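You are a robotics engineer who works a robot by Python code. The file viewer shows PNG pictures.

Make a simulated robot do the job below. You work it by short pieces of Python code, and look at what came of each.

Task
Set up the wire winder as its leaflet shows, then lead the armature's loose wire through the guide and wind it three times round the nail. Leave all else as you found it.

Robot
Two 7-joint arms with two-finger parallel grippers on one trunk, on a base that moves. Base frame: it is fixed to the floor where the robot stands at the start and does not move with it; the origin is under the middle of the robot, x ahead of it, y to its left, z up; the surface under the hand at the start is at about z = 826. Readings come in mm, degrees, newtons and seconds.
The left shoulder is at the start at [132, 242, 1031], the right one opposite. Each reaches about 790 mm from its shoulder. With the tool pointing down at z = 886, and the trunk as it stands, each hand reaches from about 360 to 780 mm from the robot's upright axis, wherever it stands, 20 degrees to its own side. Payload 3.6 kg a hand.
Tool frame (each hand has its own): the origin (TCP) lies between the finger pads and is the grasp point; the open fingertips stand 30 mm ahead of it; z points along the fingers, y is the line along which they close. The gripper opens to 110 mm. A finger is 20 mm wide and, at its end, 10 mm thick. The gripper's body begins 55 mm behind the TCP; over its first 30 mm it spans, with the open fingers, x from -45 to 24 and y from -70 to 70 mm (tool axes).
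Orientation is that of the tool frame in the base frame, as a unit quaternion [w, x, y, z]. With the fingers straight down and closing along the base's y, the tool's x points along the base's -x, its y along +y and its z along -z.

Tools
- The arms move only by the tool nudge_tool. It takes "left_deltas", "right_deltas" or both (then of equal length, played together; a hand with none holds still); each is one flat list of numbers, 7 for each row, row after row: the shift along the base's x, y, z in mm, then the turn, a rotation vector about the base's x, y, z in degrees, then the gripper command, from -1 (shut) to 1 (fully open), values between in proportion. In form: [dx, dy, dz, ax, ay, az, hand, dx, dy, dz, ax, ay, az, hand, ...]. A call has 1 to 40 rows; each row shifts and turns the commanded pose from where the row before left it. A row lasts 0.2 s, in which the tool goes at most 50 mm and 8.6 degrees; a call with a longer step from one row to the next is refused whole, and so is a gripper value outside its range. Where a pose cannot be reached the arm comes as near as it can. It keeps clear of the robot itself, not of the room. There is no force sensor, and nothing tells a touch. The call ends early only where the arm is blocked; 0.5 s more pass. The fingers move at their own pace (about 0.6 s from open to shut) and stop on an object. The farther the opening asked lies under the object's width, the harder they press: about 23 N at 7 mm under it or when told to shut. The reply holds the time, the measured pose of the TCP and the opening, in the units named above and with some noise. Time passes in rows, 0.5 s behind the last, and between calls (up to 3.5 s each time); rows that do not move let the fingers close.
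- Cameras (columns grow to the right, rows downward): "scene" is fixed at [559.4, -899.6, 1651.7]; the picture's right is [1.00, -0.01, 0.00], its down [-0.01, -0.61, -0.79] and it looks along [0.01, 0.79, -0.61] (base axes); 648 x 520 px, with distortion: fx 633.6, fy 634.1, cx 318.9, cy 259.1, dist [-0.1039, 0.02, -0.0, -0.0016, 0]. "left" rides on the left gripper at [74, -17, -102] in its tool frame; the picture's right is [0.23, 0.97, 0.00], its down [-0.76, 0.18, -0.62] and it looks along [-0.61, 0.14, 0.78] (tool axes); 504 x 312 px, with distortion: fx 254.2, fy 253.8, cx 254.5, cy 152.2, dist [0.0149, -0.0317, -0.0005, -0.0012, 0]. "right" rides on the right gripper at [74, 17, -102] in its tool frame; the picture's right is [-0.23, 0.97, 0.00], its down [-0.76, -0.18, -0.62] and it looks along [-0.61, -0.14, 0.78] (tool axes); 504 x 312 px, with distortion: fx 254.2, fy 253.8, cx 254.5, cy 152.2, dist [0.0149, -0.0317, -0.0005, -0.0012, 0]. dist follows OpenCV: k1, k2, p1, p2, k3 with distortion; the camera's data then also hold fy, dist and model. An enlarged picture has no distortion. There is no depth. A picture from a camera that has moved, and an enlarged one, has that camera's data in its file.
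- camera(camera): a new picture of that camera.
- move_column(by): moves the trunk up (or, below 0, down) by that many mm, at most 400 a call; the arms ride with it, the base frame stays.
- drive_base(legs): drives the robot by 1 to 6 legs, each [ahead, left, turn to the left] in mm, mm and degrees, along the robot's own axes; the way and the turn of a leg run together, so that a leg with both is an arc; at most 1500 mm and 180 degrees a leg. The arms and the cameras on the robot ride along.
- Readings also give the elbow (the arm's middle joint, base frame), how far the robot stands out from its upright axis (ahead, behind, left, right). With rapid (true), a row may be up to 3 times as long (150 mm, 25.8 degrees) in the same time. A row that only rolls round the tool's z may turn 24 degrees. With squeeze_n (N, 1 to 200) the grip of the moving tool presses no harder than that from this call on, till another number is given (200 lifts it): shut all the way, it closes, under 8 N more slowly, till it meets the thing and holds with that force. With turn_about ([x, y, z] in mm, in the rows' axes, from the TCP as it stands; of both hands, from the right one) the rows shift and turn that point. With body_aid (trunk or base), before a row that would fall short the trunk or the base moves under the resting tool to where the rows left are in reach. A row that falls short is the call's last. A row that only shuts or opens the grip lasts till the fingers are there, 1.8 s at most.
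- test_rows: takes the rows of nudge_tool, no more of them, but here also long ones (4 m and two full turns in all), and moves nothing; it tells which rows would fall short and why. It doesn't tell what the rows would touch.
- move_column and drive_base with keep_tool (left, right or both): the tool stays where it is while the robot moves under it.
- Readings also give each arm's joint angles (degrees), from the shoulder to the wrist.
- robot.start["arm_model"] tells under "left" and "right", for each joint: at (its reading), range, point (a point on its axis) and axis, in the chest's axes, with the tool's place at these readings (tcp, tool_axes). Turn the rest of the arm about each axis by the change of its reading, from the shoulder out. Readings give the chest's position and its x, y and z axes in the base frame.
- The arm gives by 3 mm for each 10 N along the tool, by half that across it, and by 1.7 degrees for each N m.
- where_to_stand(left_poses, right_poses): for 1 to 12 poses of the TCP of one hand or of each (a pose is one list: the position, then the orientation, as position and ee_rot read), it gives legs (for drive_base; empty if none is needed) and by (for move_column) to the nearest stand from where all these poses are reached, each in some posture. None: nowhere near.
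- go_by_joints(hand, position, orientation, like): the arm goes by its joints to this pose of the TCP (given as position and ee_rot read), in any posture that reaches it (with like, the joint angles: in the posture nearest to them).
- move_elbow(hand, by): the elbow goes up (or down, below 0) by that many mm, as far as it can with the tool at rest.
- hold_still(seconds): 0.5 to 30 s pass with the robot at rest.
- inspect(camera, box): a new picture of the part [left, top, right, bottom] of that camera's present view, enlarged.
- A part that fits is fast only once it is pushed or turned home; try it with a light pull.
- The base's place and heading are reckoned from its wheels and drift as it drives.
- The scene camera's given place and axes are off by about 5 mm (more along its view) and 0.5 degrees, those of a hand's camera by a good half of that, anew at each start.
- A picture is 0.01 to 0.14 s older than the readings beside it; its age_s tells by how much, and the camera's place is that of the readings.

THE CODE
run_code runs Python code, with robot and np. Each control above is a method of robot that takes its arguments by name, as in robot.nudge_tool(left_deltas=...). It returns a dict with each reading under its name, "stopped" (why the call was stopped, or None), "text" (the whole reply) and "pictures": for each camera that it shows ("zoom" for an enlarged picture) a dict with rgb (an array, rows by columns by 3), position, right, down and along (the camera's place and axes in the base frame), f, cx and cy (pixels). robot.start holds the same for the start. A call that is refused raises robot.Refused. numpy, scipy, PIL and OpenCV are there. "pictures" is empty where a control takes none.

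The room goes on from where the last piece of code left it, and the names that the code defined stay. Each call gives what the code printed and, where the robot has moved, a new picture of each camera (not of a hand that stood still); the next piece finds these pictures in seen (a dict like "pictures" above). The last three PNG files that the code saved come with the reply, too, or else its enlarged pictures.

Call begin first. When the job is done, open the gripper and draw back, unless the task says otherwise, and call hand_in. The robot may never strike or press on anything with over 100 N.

Request:
begin()

```text
The code runs in /workdir/runs/start0.
clock: 0.0
left_position: [485.3, 289.4, 1045.3]
left_ee_rot: [0.0, -0.001, 1.0, 0.0]
left_grip_width: 110.1
left_joint angles: [152.7, 55.4, -108.4, 105.2, 163.9, -127.4, 94.2]
left_elbow: [280.2, 487.0, 1162.8]
right_position: [455.4, -136.9, 1138.1]
right_ee_rot: [-0.001, 0.0, 1.0, 0.0]
right_grip_width: 109.8
right_joint angles: [155.4, 31.2, -96.2, 94.1, -96.8, 132.9, -162.6]
right_elbow: [324.3, -378.9, 1233.4]
trunk travel left (down, up): [-150.0, 613.0]
robot x, y, heading: [0.5, -2.4, 0.2]
stands out: [538.0, 279.0, 556.0, 445.0]
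chest position: [113.7, -0.4, 1036.9]
chest axes: [[0.9496, 0.0, -0.3134], [0.0, 1.0, -0.0001], [0.3134, 0.0001, 0.9496]]
at 0 s; pictures: scene, right, left
```

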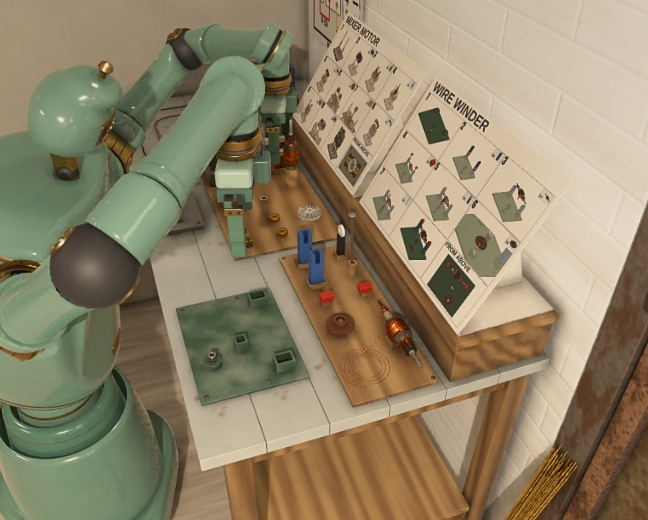

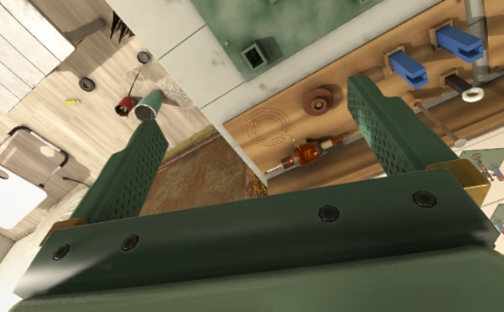

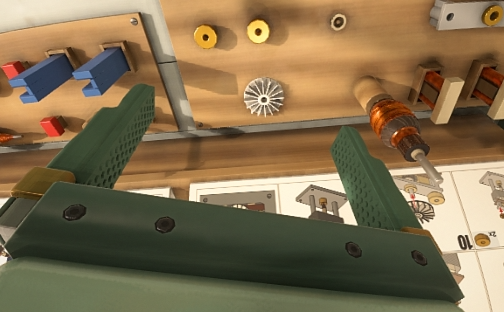

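```python
from PIL import Image
import cv2
def save(p,name):
    Image.fromarray(np.asarray(p['rgb']).astype(np.uint8)).save(name)
r=robot.inspect(camera='scene',box=[350,70,580,340]); save(r['pictures']['zoom'],'a.png'); print(r['text'])
r=robot.inspect(camera='scene',box=[270,200,450,410]); save(r['pictures']['zoom'],'b.png')
r=robot.inspect(camera='scene',box=[165,275,325,415]); save(r['pictures']['zoom'],'c.png')
print({k:(v if k!='rgb' else v.shape) for k,v in r['pictures']['zoom'].items()})
print(robot.start['arm_model'])
```

```text
1.88 times; it has an f, cx and cy of its own
{'position': array([ 559.4, -899.6, 1651.7]), 'right': array([ 0.9999, -0.0141,  0.    ]), 'down': array([-0.0087, -0.6136, -0.7896]), 'along': array([ 0.0112,  0.7895, -0.6136]), 'f': 2322.8, 'cx': 597.8, 'cy': -58.2, 'age_s': 0.024, 'rgb': (520, 648, 3)}
{'left': {'at': [152.66, 55.43, -108.44, 105.24, 163.86, -127.39, 94.19], 'range': [[-66.0, 170.0], [-23.0, 147.0], [-147.0, 147.0], [2.0, 144.0], [-164.0, 164.0], [-164.0, 164.0], [-172.0, 172.0]], 'point': [[19.2, 173.6, 0.1], [19.2, 241.6, 0.1], [43.6, 318.7, 47.3], [119.1, 482.8, 173.5], [181.8, 434.1, 228.5], [289.2, 290.0, 306.3], [306.5, 290.0, 254.0]], 'axis': [[0.0, -1.0, -0.0001], [-0.8886, -0.0001, 0.4586], [-0.2602, -0.8234, -0.5043], [0.7236, 0.1795, -0.6665], [-0.5485, 0.7358, -0.3973], [-0.9771, 0.0615, 0.2039], [-0.3138, -0.0002, 0.9495]], 'slides': [False, False, False, False, False, False, False], 'tcp': [348.9, 290.0, 125.9], 'tool_axes': [[-0.9495, -0.002, -0.3138], [-0.0019, 1.0, -0.0005], [0.3138, 0.0002, -0.9495]]}, 'right': {'at': [155.37, 31.24, -96.19, 94.05, -96.84, 132.86, -162.59], 'range': [[-66.0, 170.0], [-23.0, 147.0], [-147.0, 147.0], [2.0, 144.0], [-164.0, 164.0], [-164.0, 164.0], [-172.0, 172.0]], 'point':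 [[19.2, -173.8, 0.1], [19.2, -241.8, 0.1], [52.5, -290.3, 72.9], [139.4, -378.8, 255.0], [176.8, -310.6, 312.4], [232.9, -137.4, 384.5], [250.1, -137.4, 332.3]], 'axis': [[0.0, -1.0, -0.0001], [0.9093, 0.0001, -0.4161], [0.3558, -0.5187, 0.7774], [-0.8808, 0.0921, 0.4645], [0.2866, 0.8845, 0.368], [-0.0899, 0.8261, -0.5563], [0.3131, -0.0001, -0.9497]], 'slides': [False, False, False, False, False, False, False], 'tcp': [292.4, -137.4, 204.0], 'tool_axes': [[-0.9497, -0.0005, -0.3131], [-0.0005, 1.0, -0.0002], [0.3131, -0.0001, -0.9497]]}}
at 0 s; pictures: a.png, b.png, c.png
```

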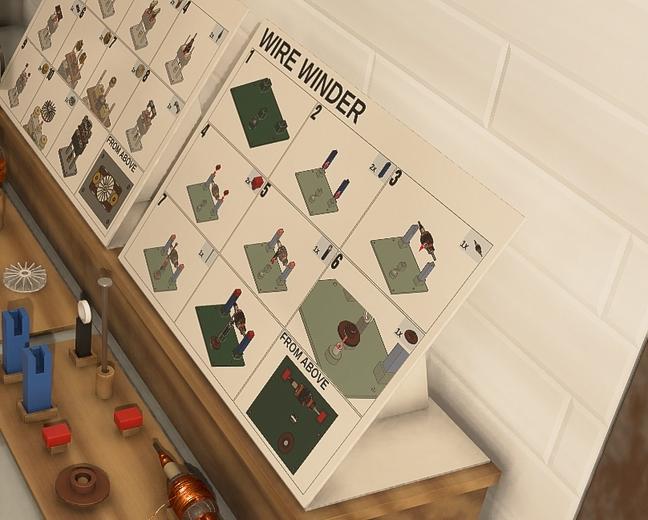

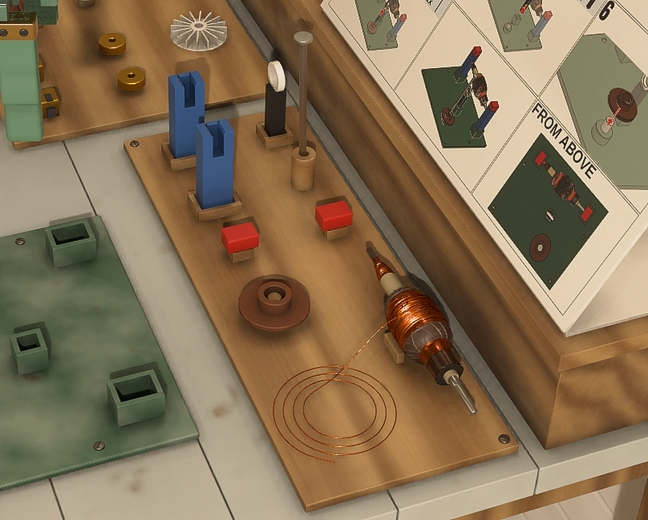

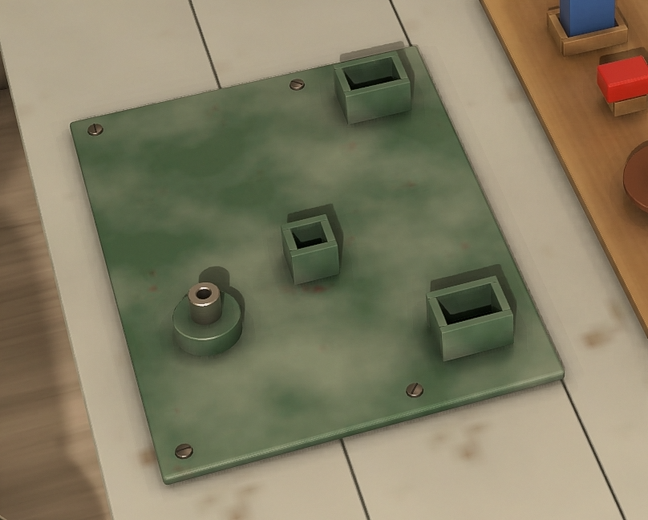

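```python
def zoom(cam,box,name=None):
    r=robot.inspect(camera=cam,box=[int(b) for b in box]); p=r['pictures']['zoom']
    if name: save(p,name)
    return p
zoom('scene',[405,90,515,190],'a.png');zoom('scene',[465,155,570,255],'b.png');zoom('scene',[365,145,475,240],'c.png')
```

```text
at 0 s; pictures: a.png, b.png, c.png
```

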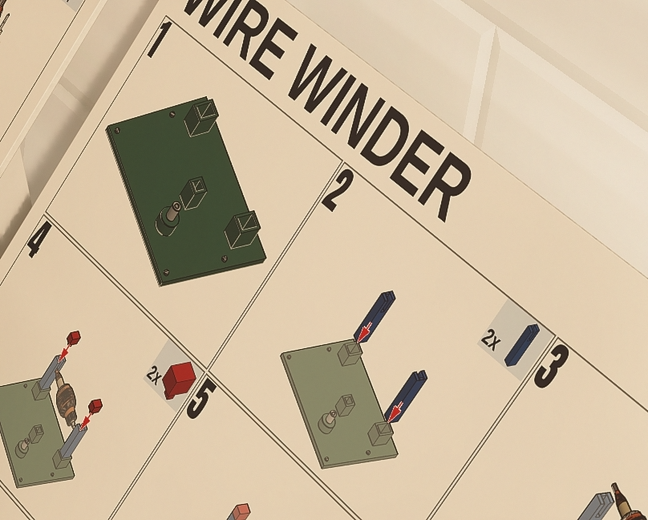

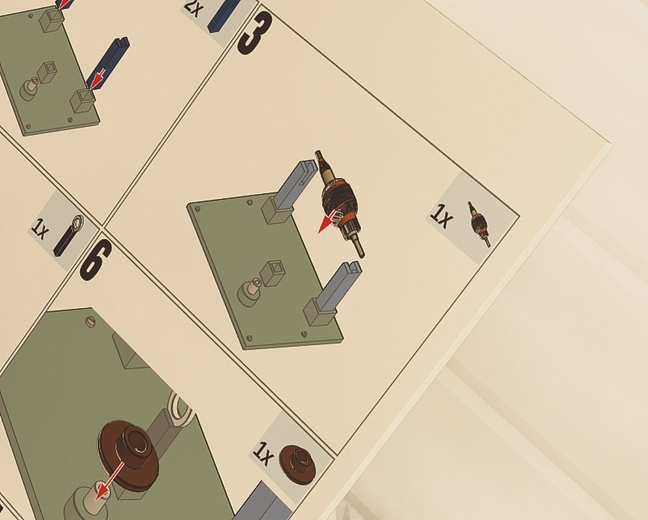

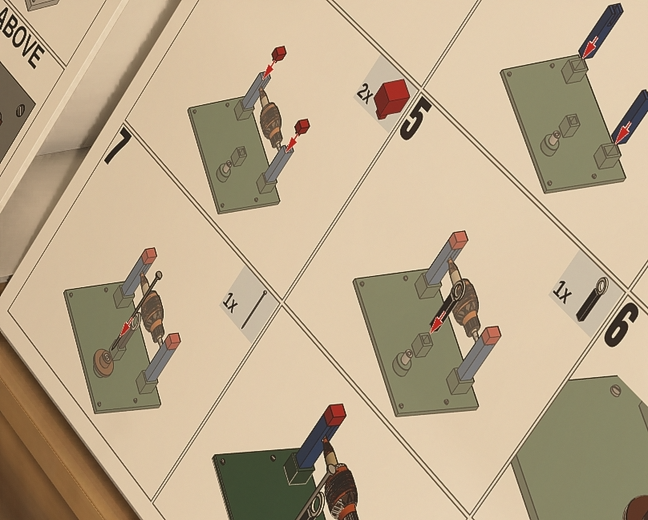

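```python
zoom('scene',[440,195,535,290],'a.png');zoom('scene',[360,180,450,275],'b.png');zoom('scene',[412,235,505,330],'c.png')
```

```text
at 0 s; pictures: a.png, b.png, c.png
```

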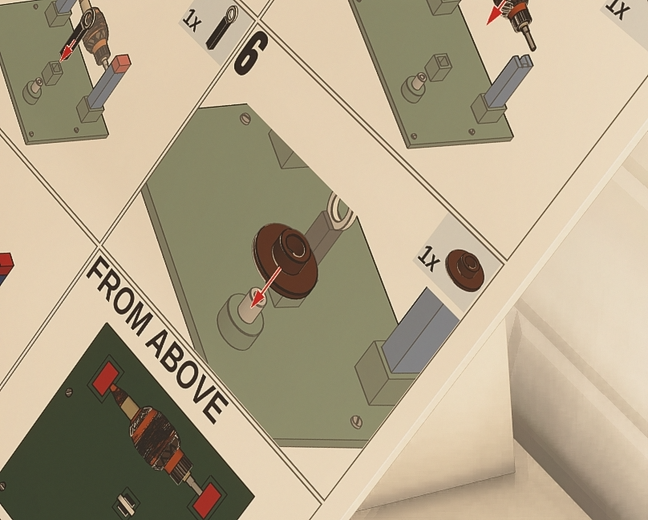

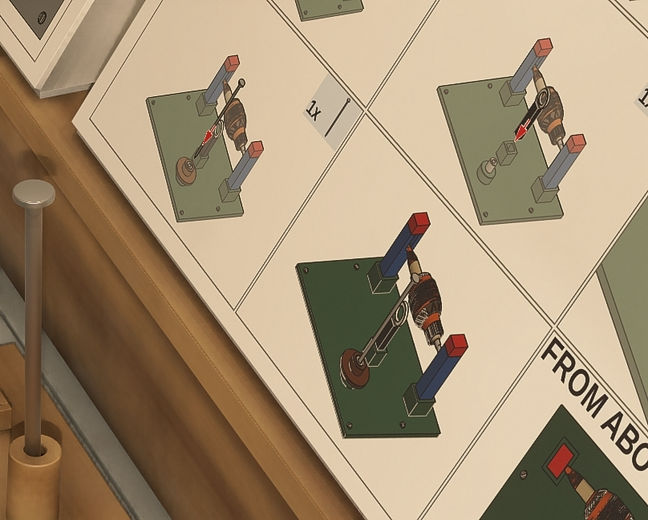

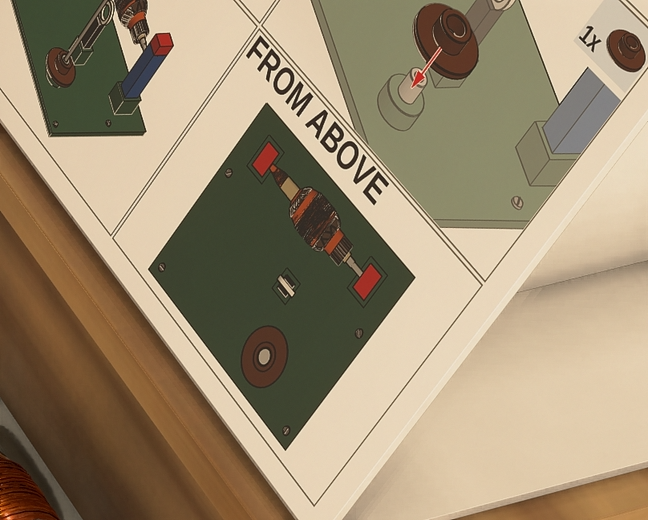

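```python
from scipy.spatial.transform import Rotation as Rot
np.set_printoptions(precision=2,suppress=True,linewidth=150)
def ray(p,u,v):
    if 'dist' in p and p['dist'] is not None:
        K=np.array([[p['f'],0,p['cx']],[0,p.get('fy',p['f']),p['cy']],[0,0,1.]])
        xy=cv2.undistortPoints(np.array([[[u,v]]],float),K,np.array(p['dist'],float))[0,0]
    else:
        xy=np.array([(u-p['cx'])/p['f'],(v-p['cy'])/p['f']])
    d=np.array(p['along'])+xy[0]*np.array(p['right'])+xy[1]*np.array(p['down'])
    return np.array(p['position'],float),d/np.linalg.norm(d)
def onz(p,u,v,z):
    o,d=ray(p,u,v); return o+d*(z-o[2])/d[2]
def proj(p,X):
    X=np.atleast_2d(X)-np.array(p['position'])
    c=np.stack([X@np.array(p['right']),X@np.array(p['down']),X@np.array(p['along'])],1)
    if 'dist' in p and p['dist'] is not None:
        K=np.array([[p['f'],0,p['cx']],[0,p.get('fy',p['f']),p['cy']],[0,0,1.]])
        return cv2.projectPoints(c,np.zeros(3),np.zeros(3),K,np.array(p['dist'],float))[0][:,0]
    return np.stack([p['cx']+p['f']*c[:,0]/c[:,2],p['cy']+p['f']*c[:,1]/c[:,2]],1)
def tri(rays):
    A=np.zeros((3,3));b=np.zeros(3)
    for o,d in rays:
        M=np.eye(3)-np.outer(d,d);A+=M;b+=M@o
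    X=np.linalg.solve(A,b)
    return X,[float(np.linalg.norm(np.cross(X-o,d))) for o,d in rays]
print({k:(v if k!='rgb' else v.shape) for k,v in robot.start['pictures']['right'].items()})
print(robot.start.keys())
pb=zoom('scene',[270,200,450,410]); pc=zoom('scene',[165,275,325,415])
for n,(u,v,z) in dict(c1=(71,123,832),c2=(414,46,832),c3=(563,375,832),c4=(166,480,832),s1=(372,72,855),s2=(470,302,855),s3=(309,235,855),nail=(204,293,860)).items():
    print(n,onz(pc,u,v,z))
for n,(u,v,z) in dict(t1=(124,142,832),t2=(307,508,832),t3=(517,447,832),p1=(186,155,840),p2=(217,203,840),g=(274,137,840),n=(303,185,832),cap1=(240,232,860),cap2=(334,212,860),disc=(274,300,845),a1=(370,245,860),a2=(474,410,860),coil=(335,410,832)).items():
    print(n,onz(pb,u,v,z))
```

```text
{'position': array([ 381.6, -119.9, 1240.2]), 'right': array([0.23, 0.97, 0.  ]), 'down': array([ 0.76, -0.18,  0.62]), 'along': array([ 0.61, -0.14, -0.78]), 'f': 254.2, 'cx': 254.5, 'cy': 152.2, 'fy': 253.8, 'dist': array([ 0.01, -0.03, -0.  , -0.  ,  0.  ]), 'model': 'radial', 'age_s': 0.027, 'rgb': (312, 504, 3)}
dict_keys(['stopped', 'text', 'clock', 'left_position', 'left_ee_rot', 'left_grip_width', 'left_joint angles', 'left_elbow', 'right_position', 'right_ee_rot', 'right_grip_width', 'right_joint angles', 'right_elbow', 'trunk travel left (down, up)', 'robot x, y, heading', 'stands out', 'chest position', 'chest axes', 'pictures', 'arm_model'])
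c1 [296.87   4.64 832.  ]
c2 [473.12  64.17 832.  ]
c3 [ 553.58 -172.1   832.  ]
c4 [ 377.57 -230.76  832.  ]
s1 [454.66  16.53 855.  ]
s2 [ 510.51 -147.19  855.  ]
s3 [ 431.82 -102.31  855.  ]
nail [ 386.98 -144.48  860.  ]
t1 [490.3  161.47 832.  ]
t2 [ 625.29 -236.07  832.  ]
t3 [ 772.76 -185.54  832.  ]
p1 [543.97 132.41 840.  ]
p2 [569.4   68.97 840.  ]
g [619.31 156.31 840.  ]
n [641.36 100.82 832.  ]
cap1 [586.56   9.89 860.  ]
cap2 [661.09  32.78 860.  ]
disc [610.75 -50.8  845.  ]
a1 [685.92  -6.68 860.  ]
a2 [ 741.59 -176.72  860.  ]
coil [ 650.02 -149.77  832.  ]
at 0 s; pictures: 011_zoom.png, 012_zoom.png
```

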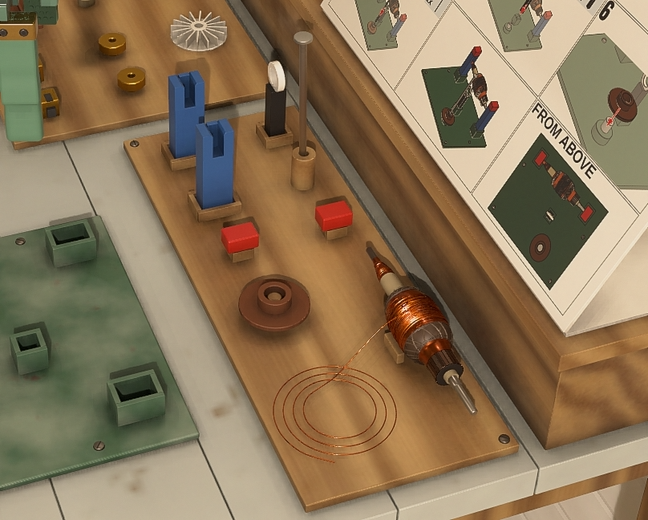

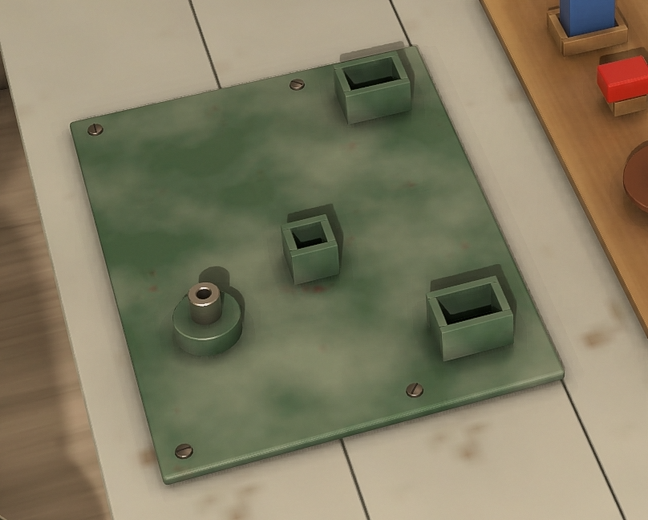

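```python
TH=18.7
def Rz(a): return Rot.from_euler('z',a,degrees=True).as_matrix()
def Rx(a): return Rot.from_euler('x',a,degrees=True).as_matrix()
def Ry(a): return Rot.from_euler('y',a,degrees=True).as_matrix()
D0=np.diag([-1.,1,-1])
def q2R(q): return Rot.from_quat([q[1],q[2],q[3],q[0]]).as_matrix()
def R2q(R):
    q=Rot.from_matrix(R).as_quat(); return [float(q[3]),float(q[0]),float(q[1]),float(q[2])]
S={'last':robot.start,'grip':{'left':1.,'right':1.}}
def upd(r):
    if 'right_position' in r or 'left_position' in r:
        d=dict(S['last']); d.update(r); S['last']=d
    return r
def pose(h):
    r=S['last']; return np.array(r[h+'_position'],float),q2R(r[h+'_ee_rot'])
def W(u,v,z): return Rz(TH)@np.array([u,v,z],float)
def T(X): return (Rz(-TH)@np.array(X,float).T).T
def Rd(yaw=0,pitch=0,roll=0):
    # yaw rel. table; pitch>0: fingers point away from robot(+u); 
    return Rz(TH+yaw)@Ry(-pitch)@Rx(roll)@D0
def mkrows(p0,R0,wps,g,step=30,astep=7):
    rows=[]
    for wp in wps:
        p1,R1=wp[0],wp[1]
        if R1 is None: R1=R0
        if p1 is None: p1=p0
        gg=wp[2] if len(wp)>2 and wp[2] is not None else g
        dp=np.array(p1)-p0; rv=np.degrees(Rot.from_matrix(R1@R0.T).as_rotvec())
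        n=max(1,int(np.ceil(max(np.linalg.norm(dp)/step,np.linalg.norm(rv)/astep))))
        for i in range(n): rows.append(list(dp/n)+list(rv/n)+[gg])
        p0,R0,g=np.array(p1,float),R1,gg
    return rows,g
def stat(h):
    p,R=pose(h); r=S['last']
    print(h,'T',T(p),'zax',T(R[:,2]),'yax',T(R[:,1]),'w',r[h+'_grip_width'],'j',r[h+'_joint angles'],'t',r['clock'])
def path(h,wps,step=30,astep=7,quiet=False,**kw):
    p0,R0=pose(h)
    rows,g=mkrows(p0,R0,wps,S['grip'][h],step,astep)
    for i in range(0,len(rows),40):
        r=upd(robot.nudge_tool(**{h+'_deltas':[float(x) for row in rows[i:i+40] for x in row]},**kw))
        if r['stopped']: print('STOPPED',r['stopped']); break
    S['grip'][h]=g
    if not quiet: stat(h)
    return r
def move(h,p=None,R=None,g=None,**kw): return path(h,[(p,R,g)],**kw)
def test(h,wps):
    p0,R0=pose(h); rows,g=mkrows(p0,R0,wps,S['grip'][h],4000,170)
    r=robot.test_rows(**{h+'_deltas':[float(x) for row in rows for x in row]}); print(r['text']); return r
def gw(w): return w/55.-1
for n,X in dict(s1=(454.66,16.53,855),s2=(510.5,-147.2,855),s3=(431.8,-102.3,855),nail=(387,-144.5,860),p1=(544,132,840),p2=(569,69,840),g=(619,156,840),n=(641,101,832),cap1=(586.6,9.9,860),cap2=(661,33,860),disc=(611,-51,845),a1=(686,-7,860),a2=(742,-177,860),coil=(650,-150,832)).items(): print(n,T(X))
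stat('right');stat('left')
test('right',[(W(560,-200,1050),Rd(0))])
```

```text
s1 [ 435.96 -130.11  855.  ]
s2 [ 436.36 -303.1   855.  ]
s3 [ 376.21 -235.34  855.  ]
nail [ 320.24 -260.95  860.  ]
p1 [557.6  -49.38 840.  ]
p2 [ 561.08 -117.07  840.  ]
g [636.34 -50.69 840.  ]
n [ 639.54 -109.84  832.  ]
cap1 [ 558.81 -178.69  860.  ]
cap2 [ 636.69 -180.67  860.  ]
disc [ 562.39 -244.2   845.  ]
a1 [ 647.54 -226.57  860.  ]
a2 [ 646.08 -405.55  860.  ]
coil [ 567.59 -350.48  832.  ]
right T [ 387.47 -275.68 1138.1 ] zax [-0.  0. -1.] yax [0.32 0.95 0.  ] w 109.8 j [155.4, 31.2, -96.2, 94.1, -96.8, 132.9, -162.6] t 0.0
left T [ 552.47  118.53 1045.3 ] zax [ 0.  0. -1.] yax [0.32 0.95 0.  ] w 110.1 j [152.7, 55.4, -108.4, 105.2, 163.9, -127.4, 94.2] t 0.0
right hand would fall short: row 1 (row 1: joint 7 at its end (1 is at the shoulder); short by 82.0 mm and 8.0 degrees; another posture of the arm reaches the last pose; with body_aid the robot looks for a place from which the rows are in reach)
at 0 s; pictures: scene
```

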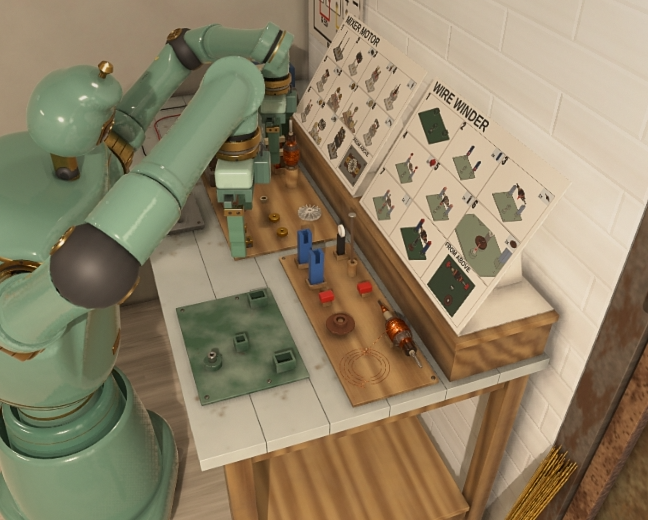

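```python
from scipy.optimize import least_squares
AM=robot.start['arm_model']
def chest():
    r=S['last']; return np.array(r['chest position'],float),np.array(r['chest axes'],float).T
def fk(h,q,ch=None,pts=False):
    m=AM[h]; R=np.eye(3); t=np.zeros(3); P=[]
    for i in range(7):
        a=np.array(m['axis'][i]); a=a/np.linalg.norm(a); p=np.array(m['point'][i])
        P.append(R@p+t)
        Ri=Rot.from_rotvec(a*np.radians(q[i]-m['at'][i])).as_matrix()
        t=t+R@(p-Ri@p); R=R@Ri
    c,C=ch if ch is not None else chest()
    out=(c+C@(R@np.array(m['tcp'])+t), C@R@np.array(m['tool_axes']).T)
    if pts: return out+([c+C@p for p in P],)
    return out
print(fk('right',S['last']['right_joint angles']))
def ik(h,p,R,q0,ch=None,wreg=0.02):
    rg=np.array(AM[h]['range']); mid=rg.mean(1); q0=np.clip(q0,rg[:,0]+1,rg[:,1]-1)
    def f(q):
        pp,RR=fk(h,q,ch)
        return np.r_[pp-p,3*np.degrees(Rot.from_matrix(RR@R.T).as_rotvec()),wreg*50*((q-mid)/((rg[:,1]-rg[:,0])/2))**3]
    s=least_squares(f,q0,bounds=(rg[:,0],rg[:,1]),max_nfev=60)
    return s.x,np.linalg.norm(s.fun[:6])
def iks(h,p,R,n=14,ch=None):
    rg=np.array(AM[h]['range']); out=[]; rs=np.random.RandomState(0)
    for i in range(n):
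        q,e=ik(h,p,R,rs.uniform(rg[:,0],rg[:,1]),ch)
        if e<1 and all(np.abs(q-o).max()>15 for o in out): out.append(q)
    return out
import time;t0=time.time()
for X in [(560,-200,1050),(436,-303,920),(320,-261,950),(640,-50,920)]:
    print(X)
    for q in iks('right',W(*X),Rd(0)):
        print('  ',q.round(0),'elbow',fk('right',q,pts=True)[2][3].round(0))
print(time.time()-t0)
```

```text
(array([ 454.83, -137.56, 1138.91]), array([[-1., -0., -0.],
       [-0.,  1., -0.],
       [ 0., -0., -1.]]))
(560, -200, 1050)
   [ 133.    2.  -91.   55. -116.  130.  170.] elbow [ 416. -224. 1162.]
   [ 131.    2.  -86.   55.  157. -135.   88.] elbow [ 421. -224. 1152.]
   [ 156.  -11. -145.   55. -164. -101.   47.] elbow [ 352. -168. 1241.]
(436, -303, 920)
   [ 131.   37. -103.  109. -105.  103. -162.] elbow [ 382. -406. 1126.]
   [  98.   33.  -62.  109. -154.  151.  172.] elbow [ 405. -391.  995.]
   [-43. 145.  69. 109. 140. -96.  77.] elbow [ 375. -400. 1151.]
   [ -41.  146.   66.  109.  -95.   93. -160.] elbow [ 372. -396. 1161.]
(320, -261, 950)
   [ 131.   43.  -90.  133. -102.  110. -144.] elbow [ 361. -433. 1128.]
   [-30. 140.  70. 133. 146. -91.  92.] elbow [ 329. -423. 1194.]
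(640, -50, 920)
11.786698341369629
at 0 s; pictures: none, as the robot has not moved
```

```python
ps=robot.start['pictures']['scene']; pr=robot.start['pictures']['right']
for uv in [(203,469),(160,285),(548,360)]: print('edge',T(onz(ps,*uv,826)))
for uv in [(148,103),(72,102),(87,85),(50,150),(55,190),(120,40),(170,120)]: print('floor',T(onz(pr,*uv,0)))
zoom('scene',[0,260,325,520],'a.png'); zoom('right',[0,0,250,250],'b.png')
for b in [(-30,-215),(-60,-215)]:
  c,C=np.array([113.7,0,1036.9]),np.array(robot.start['chest axes']).T
  ch=(W(b[0],b[1],0)+Rz(TH)@c,Rz(TH)@C)
  for h,q0 in [('right',[131,37,-103,109,-105,103,-162]),('right',[131,37,-103,109,140,-103,80]),('left',[131,37,-103,109,140,-103,80])]:
    for X in [(436,-303,920),(436,-130,920),(320,-261,950),(640,-50,920),(560,-50,920),(645,-320,870)]:
        q,e=ik(h,W(*X),Rd(0),np.array(q0,float),ch); print(b,h,X,q.round(0),round(e,1))
```

```text
edge [ 260.44 -456.52  826.  ]
edge [263.96  -3.02 826.  ]
edge [ 884.74 -443.96  826.  ]
floor [  571.27 -1063.04     0.  ]
floor [  350.52 -1406.18     0.  ]
floor [  332.3 -1252.7     0. ]
floor [  479.16 -1821.37     0.  ]
floor [  708.6  -2134.22     0.  ]
floor [ 273.67 -931.91    0.  ]
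floor [  712.27 -1037.45     0.  ]
(-30, -215) right (436, -303, 920) [ 128.   29.  -97.  114. -106.  103. -129.] 0.0
(-30, -215) right (436, -130, 920) [ 127.   -2.  -96.   88. -102.  102. -124.] 0.0
(-30, -215) right (320, -261, 950) [ 130.   21.  -86.  129. -100.  105. -106.] 0.0
(-30, -215) right (640, -50, 920) [ 117.  -23.  -90.   27. -115.   98. -160.] 55.5
(-30, -215) right (560, -50, 920) [ 118.  -23.  -90.   37. -117.  109. -155.] 20.4
(-30, -215) right (645, -320, 870) [ 119.   11. -108.   54. -103.  101. -170.] 0.0
(-30, -215) right (436, -303, 920) [ 126.   30.  -95.  114.  139. -106.  117.] 0.0
(-30, -215) right (436, -130, 920) [ 122.   -2.  -91.   88.  139. -108.  124.] 0.0
(-30, -215) right (320, -261, 950) [137.  22. -92. 129. 146. -97. 134.] 0.0
(-30, -215) right (640, -50, 920) [116. -23. -90.  27. 125. -98.  80.] 55.5
(-30, -215) right (560, -50, 920) [ 118.  -23.  -90.   37.  133. -110.   95.] 20.4
(-30, -215) right (645, -320, 870) [ 106.   11.  -79.   54.  123. -121.   83.] 0.0
(-30, -215) left (436, -303, 920) [ 122.   -2.  -91.   87.  139. -109.  124.] 0.0
(-30, -215) left (436, -130, 920) [ 126.   29.  -95.  114.  139. -106.  117.] 0.0
(-30, -215) left (320, -261, 950) [135.   4. -90. 114. 145. -97. 137.] 0.0
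(-30, -215) left (640, -50, 920) [ 113.   20.  -83.   60.  133. -124.   83.] 0.0
(-30, -215) left (560, -50, 920) [ 119.   33.  -91.   88.  138. -117.   95.] 0.0
(-30, -215) left (645, -320, 870) [ 111.  -23.  -90.   19.  123. -103.   74.] 29.3
(-60, -215) right (436, -303, 920) [ 128.   28.  -99.  107. -105.  103. -135.] 0.0
(-60, -215) right (436, -130, 920) [ 127.   -3.  -97.   81. -102.  103. -130.] 0.0
(-60, -215) right (320, -261, 950) [ 130.   22.  -88.  124. -101.  105. -112.] 0.0
(-60, -215) right (640, -50, 920) [ 116.  -23.  -90.   24. -114.   93. -161.] 70.3
(-60, -215) right (560, -50, 920) [ 118.  -23.  -90.   32. -116.  106. -158.] 32.7
(-60, -215) right (645, -320, 870) [ 122.    5. -119.   46.  -90.   94. -172.] 10.9
(-60, -215) right (436, -303, 920) [ 124.   28.  -94.  107.  139. -108.  113.] 0.0
(-60, -215) right (436, -130, 920) [ 120.   -3.  -90.   81.  138. -112.  120.] 0.0
(-60, -215) right (320, -261, 950) [ 135.   22.  -93.  124.  145. -100.  130.] 0.0
(-60, -215) right (640, -50, 920) [116. -23. -90.  24. 122. -93.  75.] 70.3
(-60, -215) right (560, -50, 920) [ 118.  -23.  -90.   32.  130. -106.   89.] 32.7
(-60, -215) right (645, -320, 870) [ 105.    2.  -70.   35.  114. -123.   73.] 0.0
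(-60, -215) left (436, -303, 920) [ 120.   -3.  -90.   80.  138. -112.  120.] 0.0
(-60, -215) left (436, -130, 920) [ 124.   28.  -94.  107.  139. -108.  113.] 0.0
(-60, -215) left (320, -261, 950) [ 133.    5.  -91.  109.  145. -100.  133.] 0.0
(-60, -215) left (640, -50, 920) [ 111.   13.  -75.   44.  127. -128.   76.] 0.0
(-60, -215) left (560, -50, 920) [ 117.   29.  -89.   79.  137. -119.   91.] 0.0
(-60, -215) left (645, -320, 870) [111. -23. -90.  16. 120. -97.  69.] 45.8
at 0 s; pictures: a.png, b.png
```

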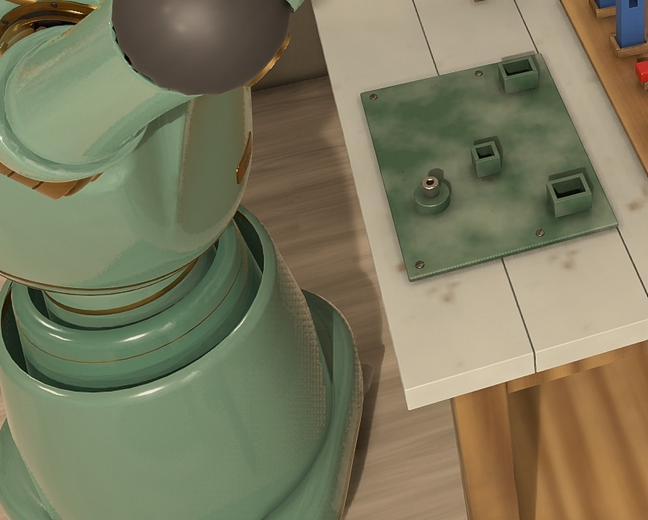

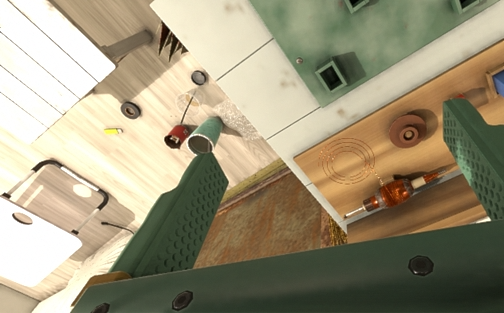

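```python
p,R=pose('left'); move('left',p+[-20,0,80])
r=upd(robot.drive_base(legs=[[-33,-5,18.5],[0,-195,0]])); print(r['text']); stat('left');stat('right')
```

```text
left T [ 550.92  119.9  1055.6 ] zax [ 0.01 -0.   -1.  ] yax [0.32 0.95 0.  ] w 110.1 j [169.7, 49.9, -130.0, 104.8, 163.9, -113.6, 79.7] t 1.0
clock: 3.7
left_position: [396.0, 231.2, 1054.8]
left_ee_rot: [0.004, -0.16, 0.987, 0.001]
left_grip_width: 110.1
left_joint angles: [169.6, 50.0, -130.0, 104.9, 163.8, -113.6, 79.8]
left_elbow: [121.8, 324.4, 1211.5]
right_position: [505.5, -182.2, 1137.9]
right_ee_rot: [-0.001, -0.16, 0.987, -0.001]
right_grip_width: 109.8
right_joint angles: [155.5, 31.2, -96.2, 94.0, -96.8, 132.9, -162.6]
right_elbow: [456.9, -450.5, 1233.7]
trunk travel left (down, up): [-149.0, 614.0]
robot x, y, heading: [32.4, -197.0, 18.4]
stands out: [532.0, 303.0, 546.0, 444.0]
chest position: [136.3, -160.0, 1036.5]
chest axes: [[0.9011, 0.2989, -0.3141], [-0.3152, 0.949, -0.0012], [0.2978, 0.1001, 0.9494]]
left T [ 449.22   92.03 1054.8 ] zax [ 0.01  0.   -1.  ] yax [0. 1. 0.] w 110.1 j [169.6, 50.0, -130.0, 104.9, 163.8, -113.6, 79.8] t 3.7
right T [ 420.4  -334.65 1137.9 ] zax [-0. -0. -1.] yax [ 0.  1. -0.] w 109.8 j [155.5, 31.2, -96.2, 94.0, -96.8, 132.9, -162.6] t 3.7
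at 4 s; pictures: scene, right, left
```

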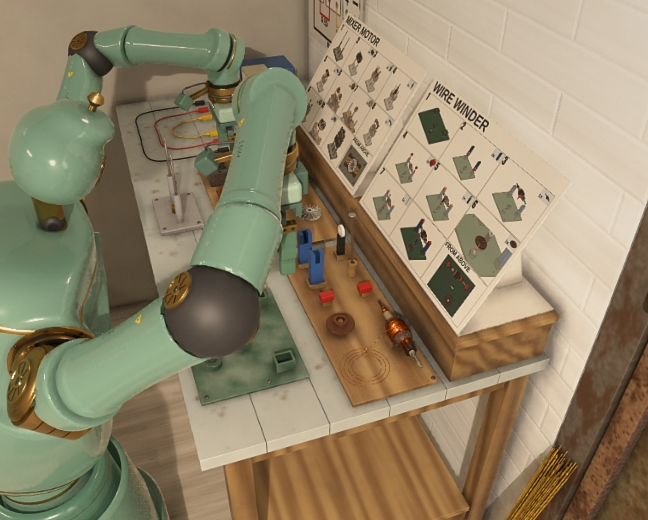

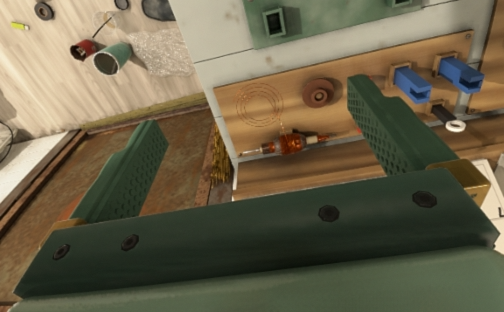

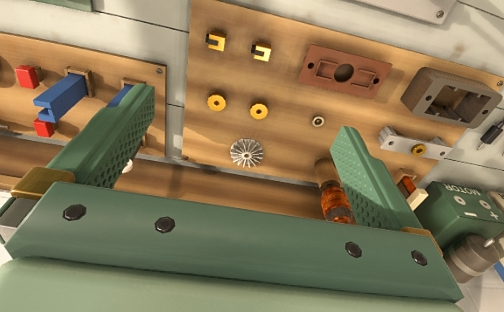

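```python
def path(h,wps,step=30,astep=7,quiet=False,**kw):
    p0,R0=pose(h)
    rows,g=mkrows(p0,R0,wps,S['grip'][h],step,astep)
    for i in range(0,len(rows),40):
        r=upd(robot.nudge_tool(**{h+'_deltas':[float(x) for row in rows[i:i+40] for x in row]},**kw))
        if r['stopped']: print('STOPPED',r['stopped']); break
    S['grip'][h]=g
    tp=[w[0] for w in wps if w[0] is not None]
    if tp:
        e=pose(h)[0]-tp[-1]
        if np.linalg.norm(e)>2: print('MISS',T(e),'|',[l for l in r['text'].split('\n') if ':' not in l[:26]])
    if not quiet: stat(h)
    return r
r=move('left',W(480,-60,1040),Rd(0)); print(r['text'])
r=move('right',W(560,-320,990),Rd(0))
```

```text
MISS [-0.82 -2.11 -0.5 ] | ["left joints allow a turn about the tool's z of: [290.0, -80.0]", 'trunk travel left (down, up): [-149.0, 614.0]']
left T [ 479.18  -62.11 1039.5 ] zax [ 0. -0. -1.] yax [ 0.  1. -0.] w 110.1 j [151.1, 30.2, -110.6, 96.7, 161.0, -108.6, 94.5] t 5.9
clock: 5.9
left_position: [473.8, 94.8, 1039.5]
left_ee_rot: [0.001, -0.16, 0.987, -0.002]
left_grip_width: 110.1
left_joint angles: [151.1, 30.2, -110.6, 96.7, 161.0, -108.6, 94.5]
left_elbow: [240.1, 267.1, 1215.0]
right_position: [504.8, -185.2, 1137.4]
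right_ee_rot: [-0.001, -0.16, 0.987, 0.0]
right_grip_width: 109.8
right_joint angles: [155.4, 31.3, -96.2, 94.1, -96.8, 132.9, -162.6]
right_elbow: [457.9, -454.4, 1234.5]
left joints allow a turn about the tool's z of: [290.0, -80.0]
trunk travel left (down, up): [-149.0, 614.0]
robot x, y, heading: [32.3, -196.7, 18.4]
stands out: [568.0, 303.0, 448.0, 445.0]
chest position: [137.9, -161.9, 1035.7]
chest axes: [[0.9012, 0.2989, -0.3138], [-0.3149, 0.9491, -0.0001], [0.2978, 0.0989, 0.9495]]
right T [ 558.95 -319.58  991.1 ] zax [-0.  0. -1.] yax [0. 1. 0.] w 109.8 j [134.1, 22.6, -102.4, 78.2, -103.9, 113.8, -163.9] t 8.4
at 8 s; pictures: scene, right, left
```

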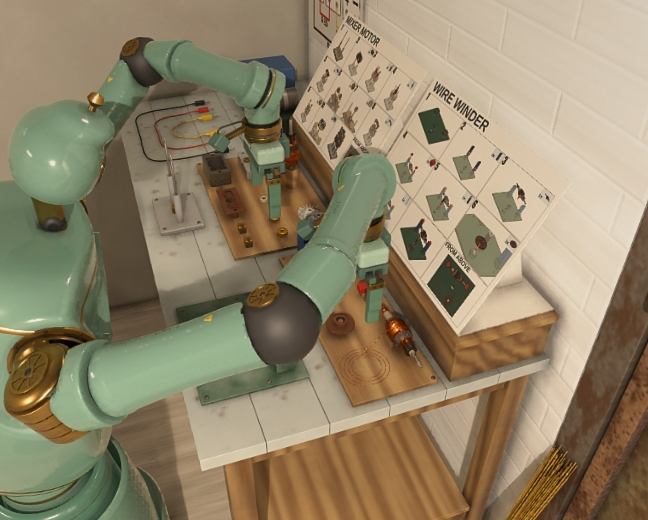

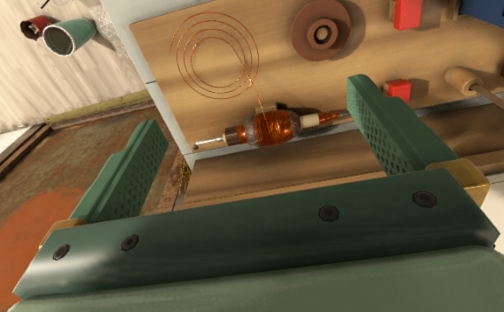

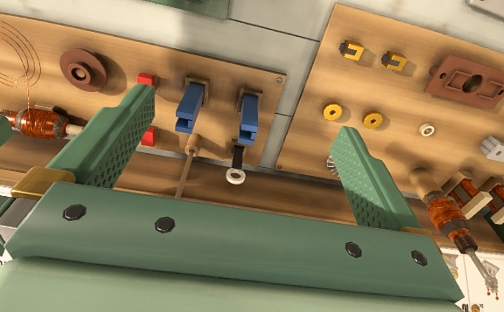

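```python
L1=zoom('left',[150,65,300,205],'a.png'); R1=zoom('right',[150,0,370,170],'b.png'); R2=zoom('right',[275,0,504,140],'c.png')
print({k:(v if k!='rgb' else v.shape) for k,v in L1.items()})
```

```text
{'position': array([ 408. ,   56.2, 1142.5]), 'right': array([-0.52,  0.85, -0.  ]), 'down': array([0.66, 0.41, 0.62]), 'along': array([ 0.53,  0.32, -0.78]), 'f': 567.6, 'cx': 317.5, 'cy': 194.6, 'age_s': 0.021, 'rgb': (313, 504, 3)}
at 8 s; pictures: a.png, b.png, c.png
```

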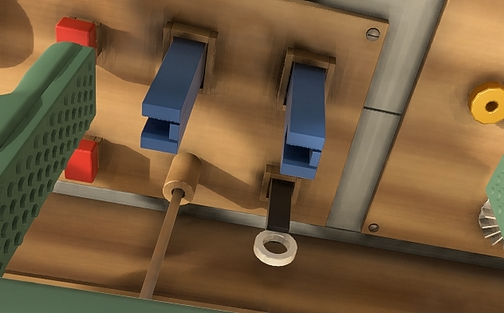

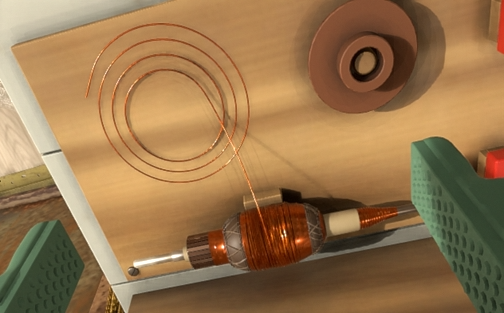

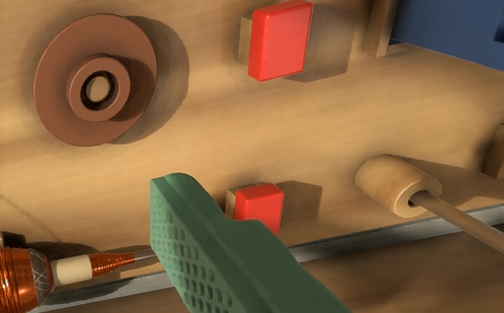

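```python
move('right',W(400,-340,980),Rd(0))
move('left',W(545,-90,990),Rd(0))
L2=zoom('left',[150,60,340,200],'a.png')
R3=zoom('right',[130,0,400,170],'b.png')
```

```text
right T [ 400.77 -339.62  979.2 ] zax [ 0.01  0.   -1.  ] yax [-0.  1.  0.] w 109.8 j [136.0, 39.9, -93.5, 120.5, -101.2, 111.6, -136.5] t 10.1
MISS [-1.5   0.21  2.5 ] | ["left joints allow a turn about the tool's z of: [300.0, -100.0]", 'trunk travel left (down, up): [-149.0, 614.0]']
left T [543.5  -89.79 992.5 ] zax [-0.01  0.01 -1.  ] yax [-0.01  1.    0.01] w 110.1 j [140.5, 21.1, -110.8, 82.1, 154.3, -106.2, 88.9] t 11.1
at 11 s; pictures: scene, right, left, a.png, b.png
```

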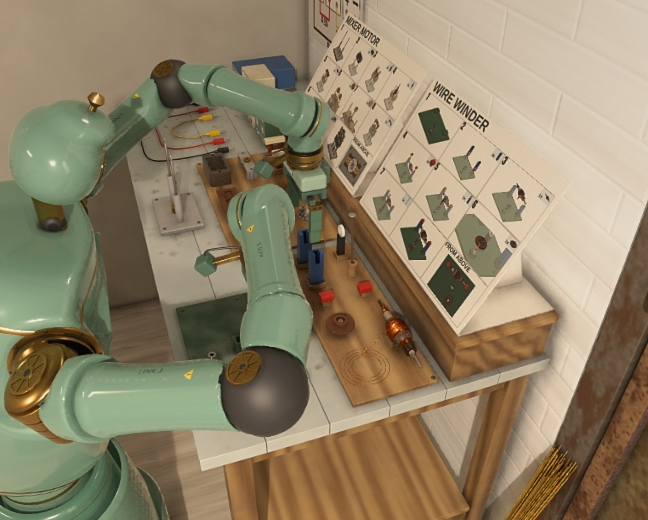

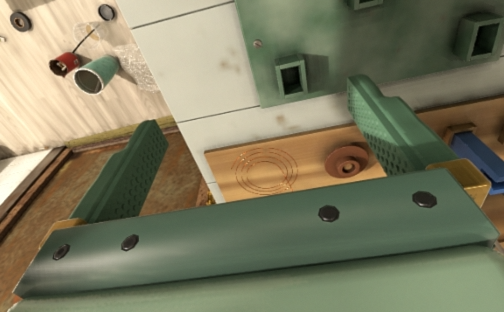

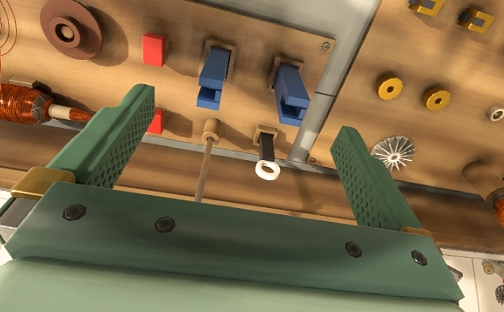

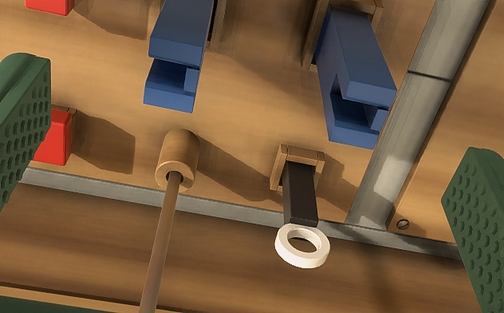

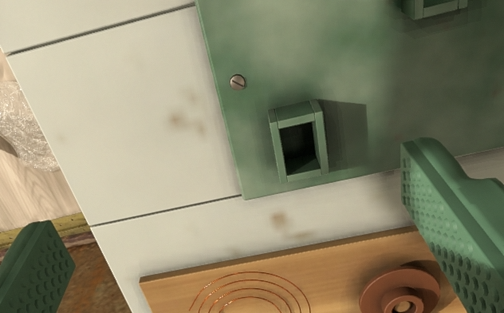

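```python
La=zoom('left',[180,68,250,118],'a.png'); Lb=zoom('left',[255,80,325,130],'b.png')
zoom('scene',[488,178,533,226],'c.png')
```

```text
at 11 s; pictures: a.png, b.png, c.png
```

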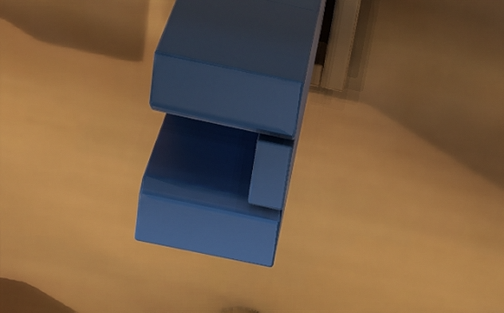

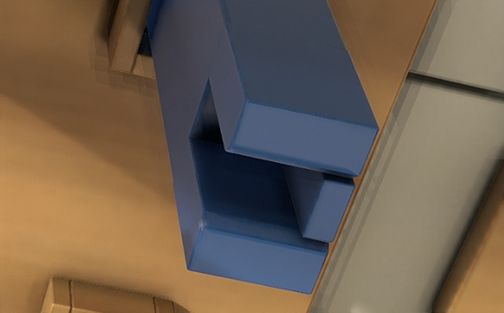

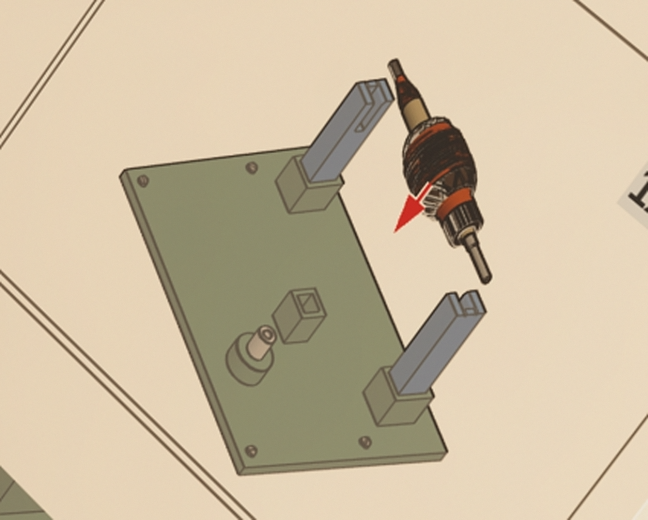

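```python
t0=time.time(); a=[]
for i in range(5):
    p=zoom('left',[150,60,340,200]); a.append(np.r_[p['position'],p['along']*1000,p['right']*1000])
print(time.time()-t0); print(np.array(a))
for i in range(3):
    r=upd(robot.hold_still(seconds=0.5)); print(r['left_position'],r['left_ee_rot'],r['right_position'],r['right_ee_rot'])
p=robot.camera(camera='left'); print(p['text']); p=p['pictures']['left']; print(p['dist'].tolist(),p['position'].tolist(),p['along'].tolist(),p['right'].tolist())
for h,pp in (('left',p),):
    t,R=pose(h); print(R.T@(pp['position']-t),(R.T@pp['right']).tolist(),(R.T@pp['down']).tolist(),(R.T@pp['along']).tolist())
```

```text
2.5719902515411377
[[ 480.    48.7 1093.5  520.7  337.  -784.4 -531.4  847.1   11.2]
 [ 480.    48.7 1093.5  520.7  337.  -784.4 -531.4  847.1   11.2]
 [ 480.    48.7 1093.5  520.7  337.  -784.4 -531.4  847.1   11.2]
 [ 480.    48.7 1093.5  520.7  337.  -784.4 -531.4  847.1   11.2]
 [ 480.    48.7 1093.5  520.7  337.  -784.4 -531.4  847.1   11.2]]
[543.7, 89.3, 992.4] [-0.002, -0.165, 0.986, 0.003] [488.6, -193.2, 979.2] [0.001, -0.163, 0.987, 0.0]
[543.8, 89.4, 992.3] [-0.002, -0.165, 0.986, 0.004] [488.7, -193.2, 979.1] [0.001, -0.163, 0.987, 0.0]
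[543.8, 89.4, 992.3] [-0.002, -0.165, 0.986, 0.004] [488.7, -193.1, 979.1] [0.001, -0.163, 0.987, 0.0]
taken
[0.0149, -0.0317, -0.0005, -0.0012, 0.0] [479.3, 49.3, 1093.7] [0.5252, 0.3363, -0.7817] [-0.5307, 0.8476, 0.0081]
[  74.31  -16.05 -101.35] [0.22584432988040296, 0.9742317575524717, 0.0008253708823232188] [-0.7610939125971418, 0.1769649524083963, -0.6241096633017856] [-0.6081268701203971, 0.1403049977937667, 0.7813346513701158]
at 13 s; pictures: scene, 036_zoom.png, 037_zoom.png, 038_zoom.png
```

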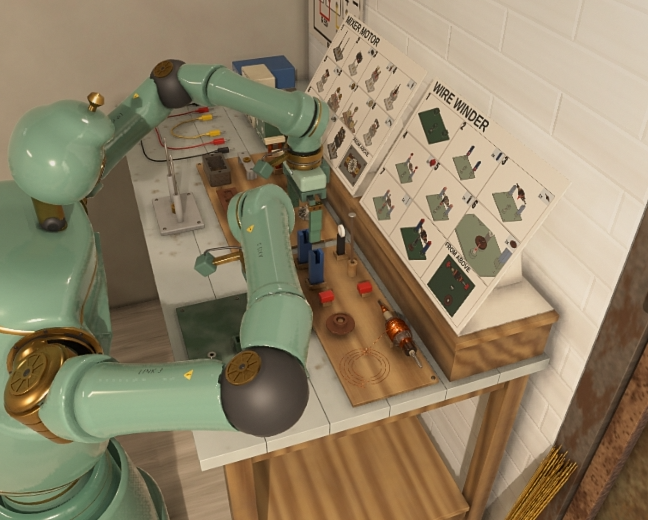

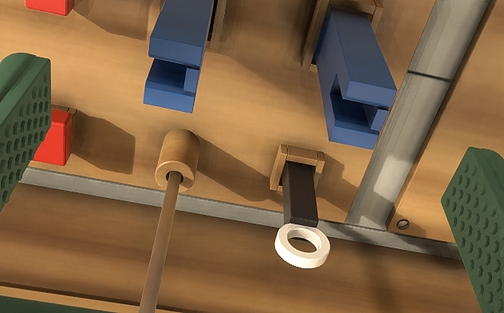

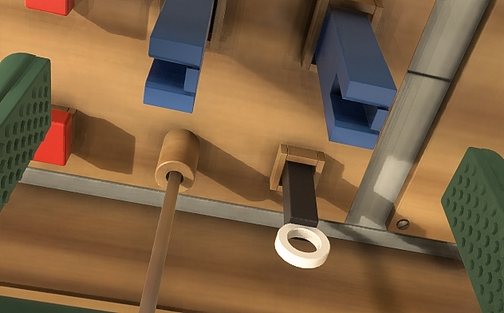

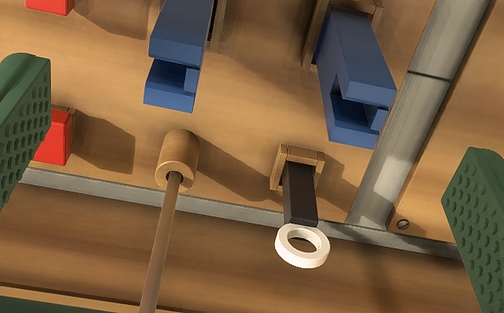

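```python
def orth(M):
    U,_,Vt=np.linalg.svd(M); return U@Vt
CT={'left':np.array([74,-17,-102.]),'right':np.array([74,17,-102.])}
def camR(p): return orth(np.stack([p['right'],p['down'],p['along']],1))
def settle(s=0.7): return upd(robot.hold_still(seconds=s))
def shot(h):
    return robot.camera(camera=h)['pictures'][h]
CRn={'left':orth(np.array([[0.23,0.97,0],[-0.76,0.18,-0.62],[-0.61,0.14,0.78]]).T),'right':orth(np.array([[-0.23,0.97,0],[-0.76,-0.18,-0.62],[-0.61,-0.14,0.78]]).T)}
def lookpose(h,X,dist,R,px=(255,95)):
    d=CRn[h]@np.array([(px[0]-254.5)/254.2,(px[1]-152.2)/253.8,1]); d/=np.linalg.norm(d)
    return X-R@(CT[h]+d*dist)
move('left',W(500,40,1050),Rd(0))
VIEWS=[]
ctr=W(375,-220,835)
plan=[(0,0,0,250),(40,0,0,250),(20,-22,0,230),(-20,15,0,270),(-45,0,0,240),(-90,0,0,250),(-90,-20,0,230),(-135,0,0,250),(-175,0,0,250)]
for y,pi,ro,d in plan:
    R=Rd(y,pi,ro); p=lookpose('right',ctr,d,R); q,e=ik('right',p,R,np.array([130,21,-86,129,-100,105,-106.-y])); print(y,pi,T(p),q.round(0),round(e,1))
```

```text
MISS [ 2.91  1.66 -2.9 ] | ["left joints allow a turn about the tool's z of: [280.0, -100.0]", 'trunk travel left (down, up): [-149.0, 614.0]']
left T [ 502.91   41.66 1047.1 ] zax [ 0.01 -0.01 -1.  ] yax [ 0.    1.   -0.01] w 110.1 j [151.8, 42.4, -113.2, 93.9, 160.9, -117.5, 86.2] t 14.0
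0 0 [ 342.54 -212.81  957.9 ] [ 131.   16.  -87.  119. -100.  105. -111.] 0.0
40 0 [ 345.51 -235.36  957.9 ] [ 133.   21.  -89.  122.  -98.  104. -153.] 0.0
20 -22 [ 389.27 -209.21  941.24] [ 128.   10.  -97.   95.  -91.  118. -157.] 0.0
-20 15 [ 306.66 -185.42  960.49] [ 138.    4.  -87.  123. -107.  109.  -77.] 0.0
-45 0 [ 359.46 -195.66  948.91] [ 130.   13.  -89.  114. -101.  105.  -68.] 0.0
-90 0 [ 382.19 -187.54  957.9 ] [ 131.   12.  -90.  108. -101.  106.  -28.] 0.0
-90 -20 [ 380.25 -233.38  941.77] [ 119.   33.  -83.  125. -103.   90.  -23.] 0.0
-135 0 [ 403.04 -202.13  957.9 ] [ 130.   14.  -91.  107. -102.  107.   12.] 0.0
-175 0 [ 407.96 -224.33  957.9 ] [ 130.   18.  -91.  109. -103.  108.   50.] 0.0
at 14 s; pictures: scene, left
```

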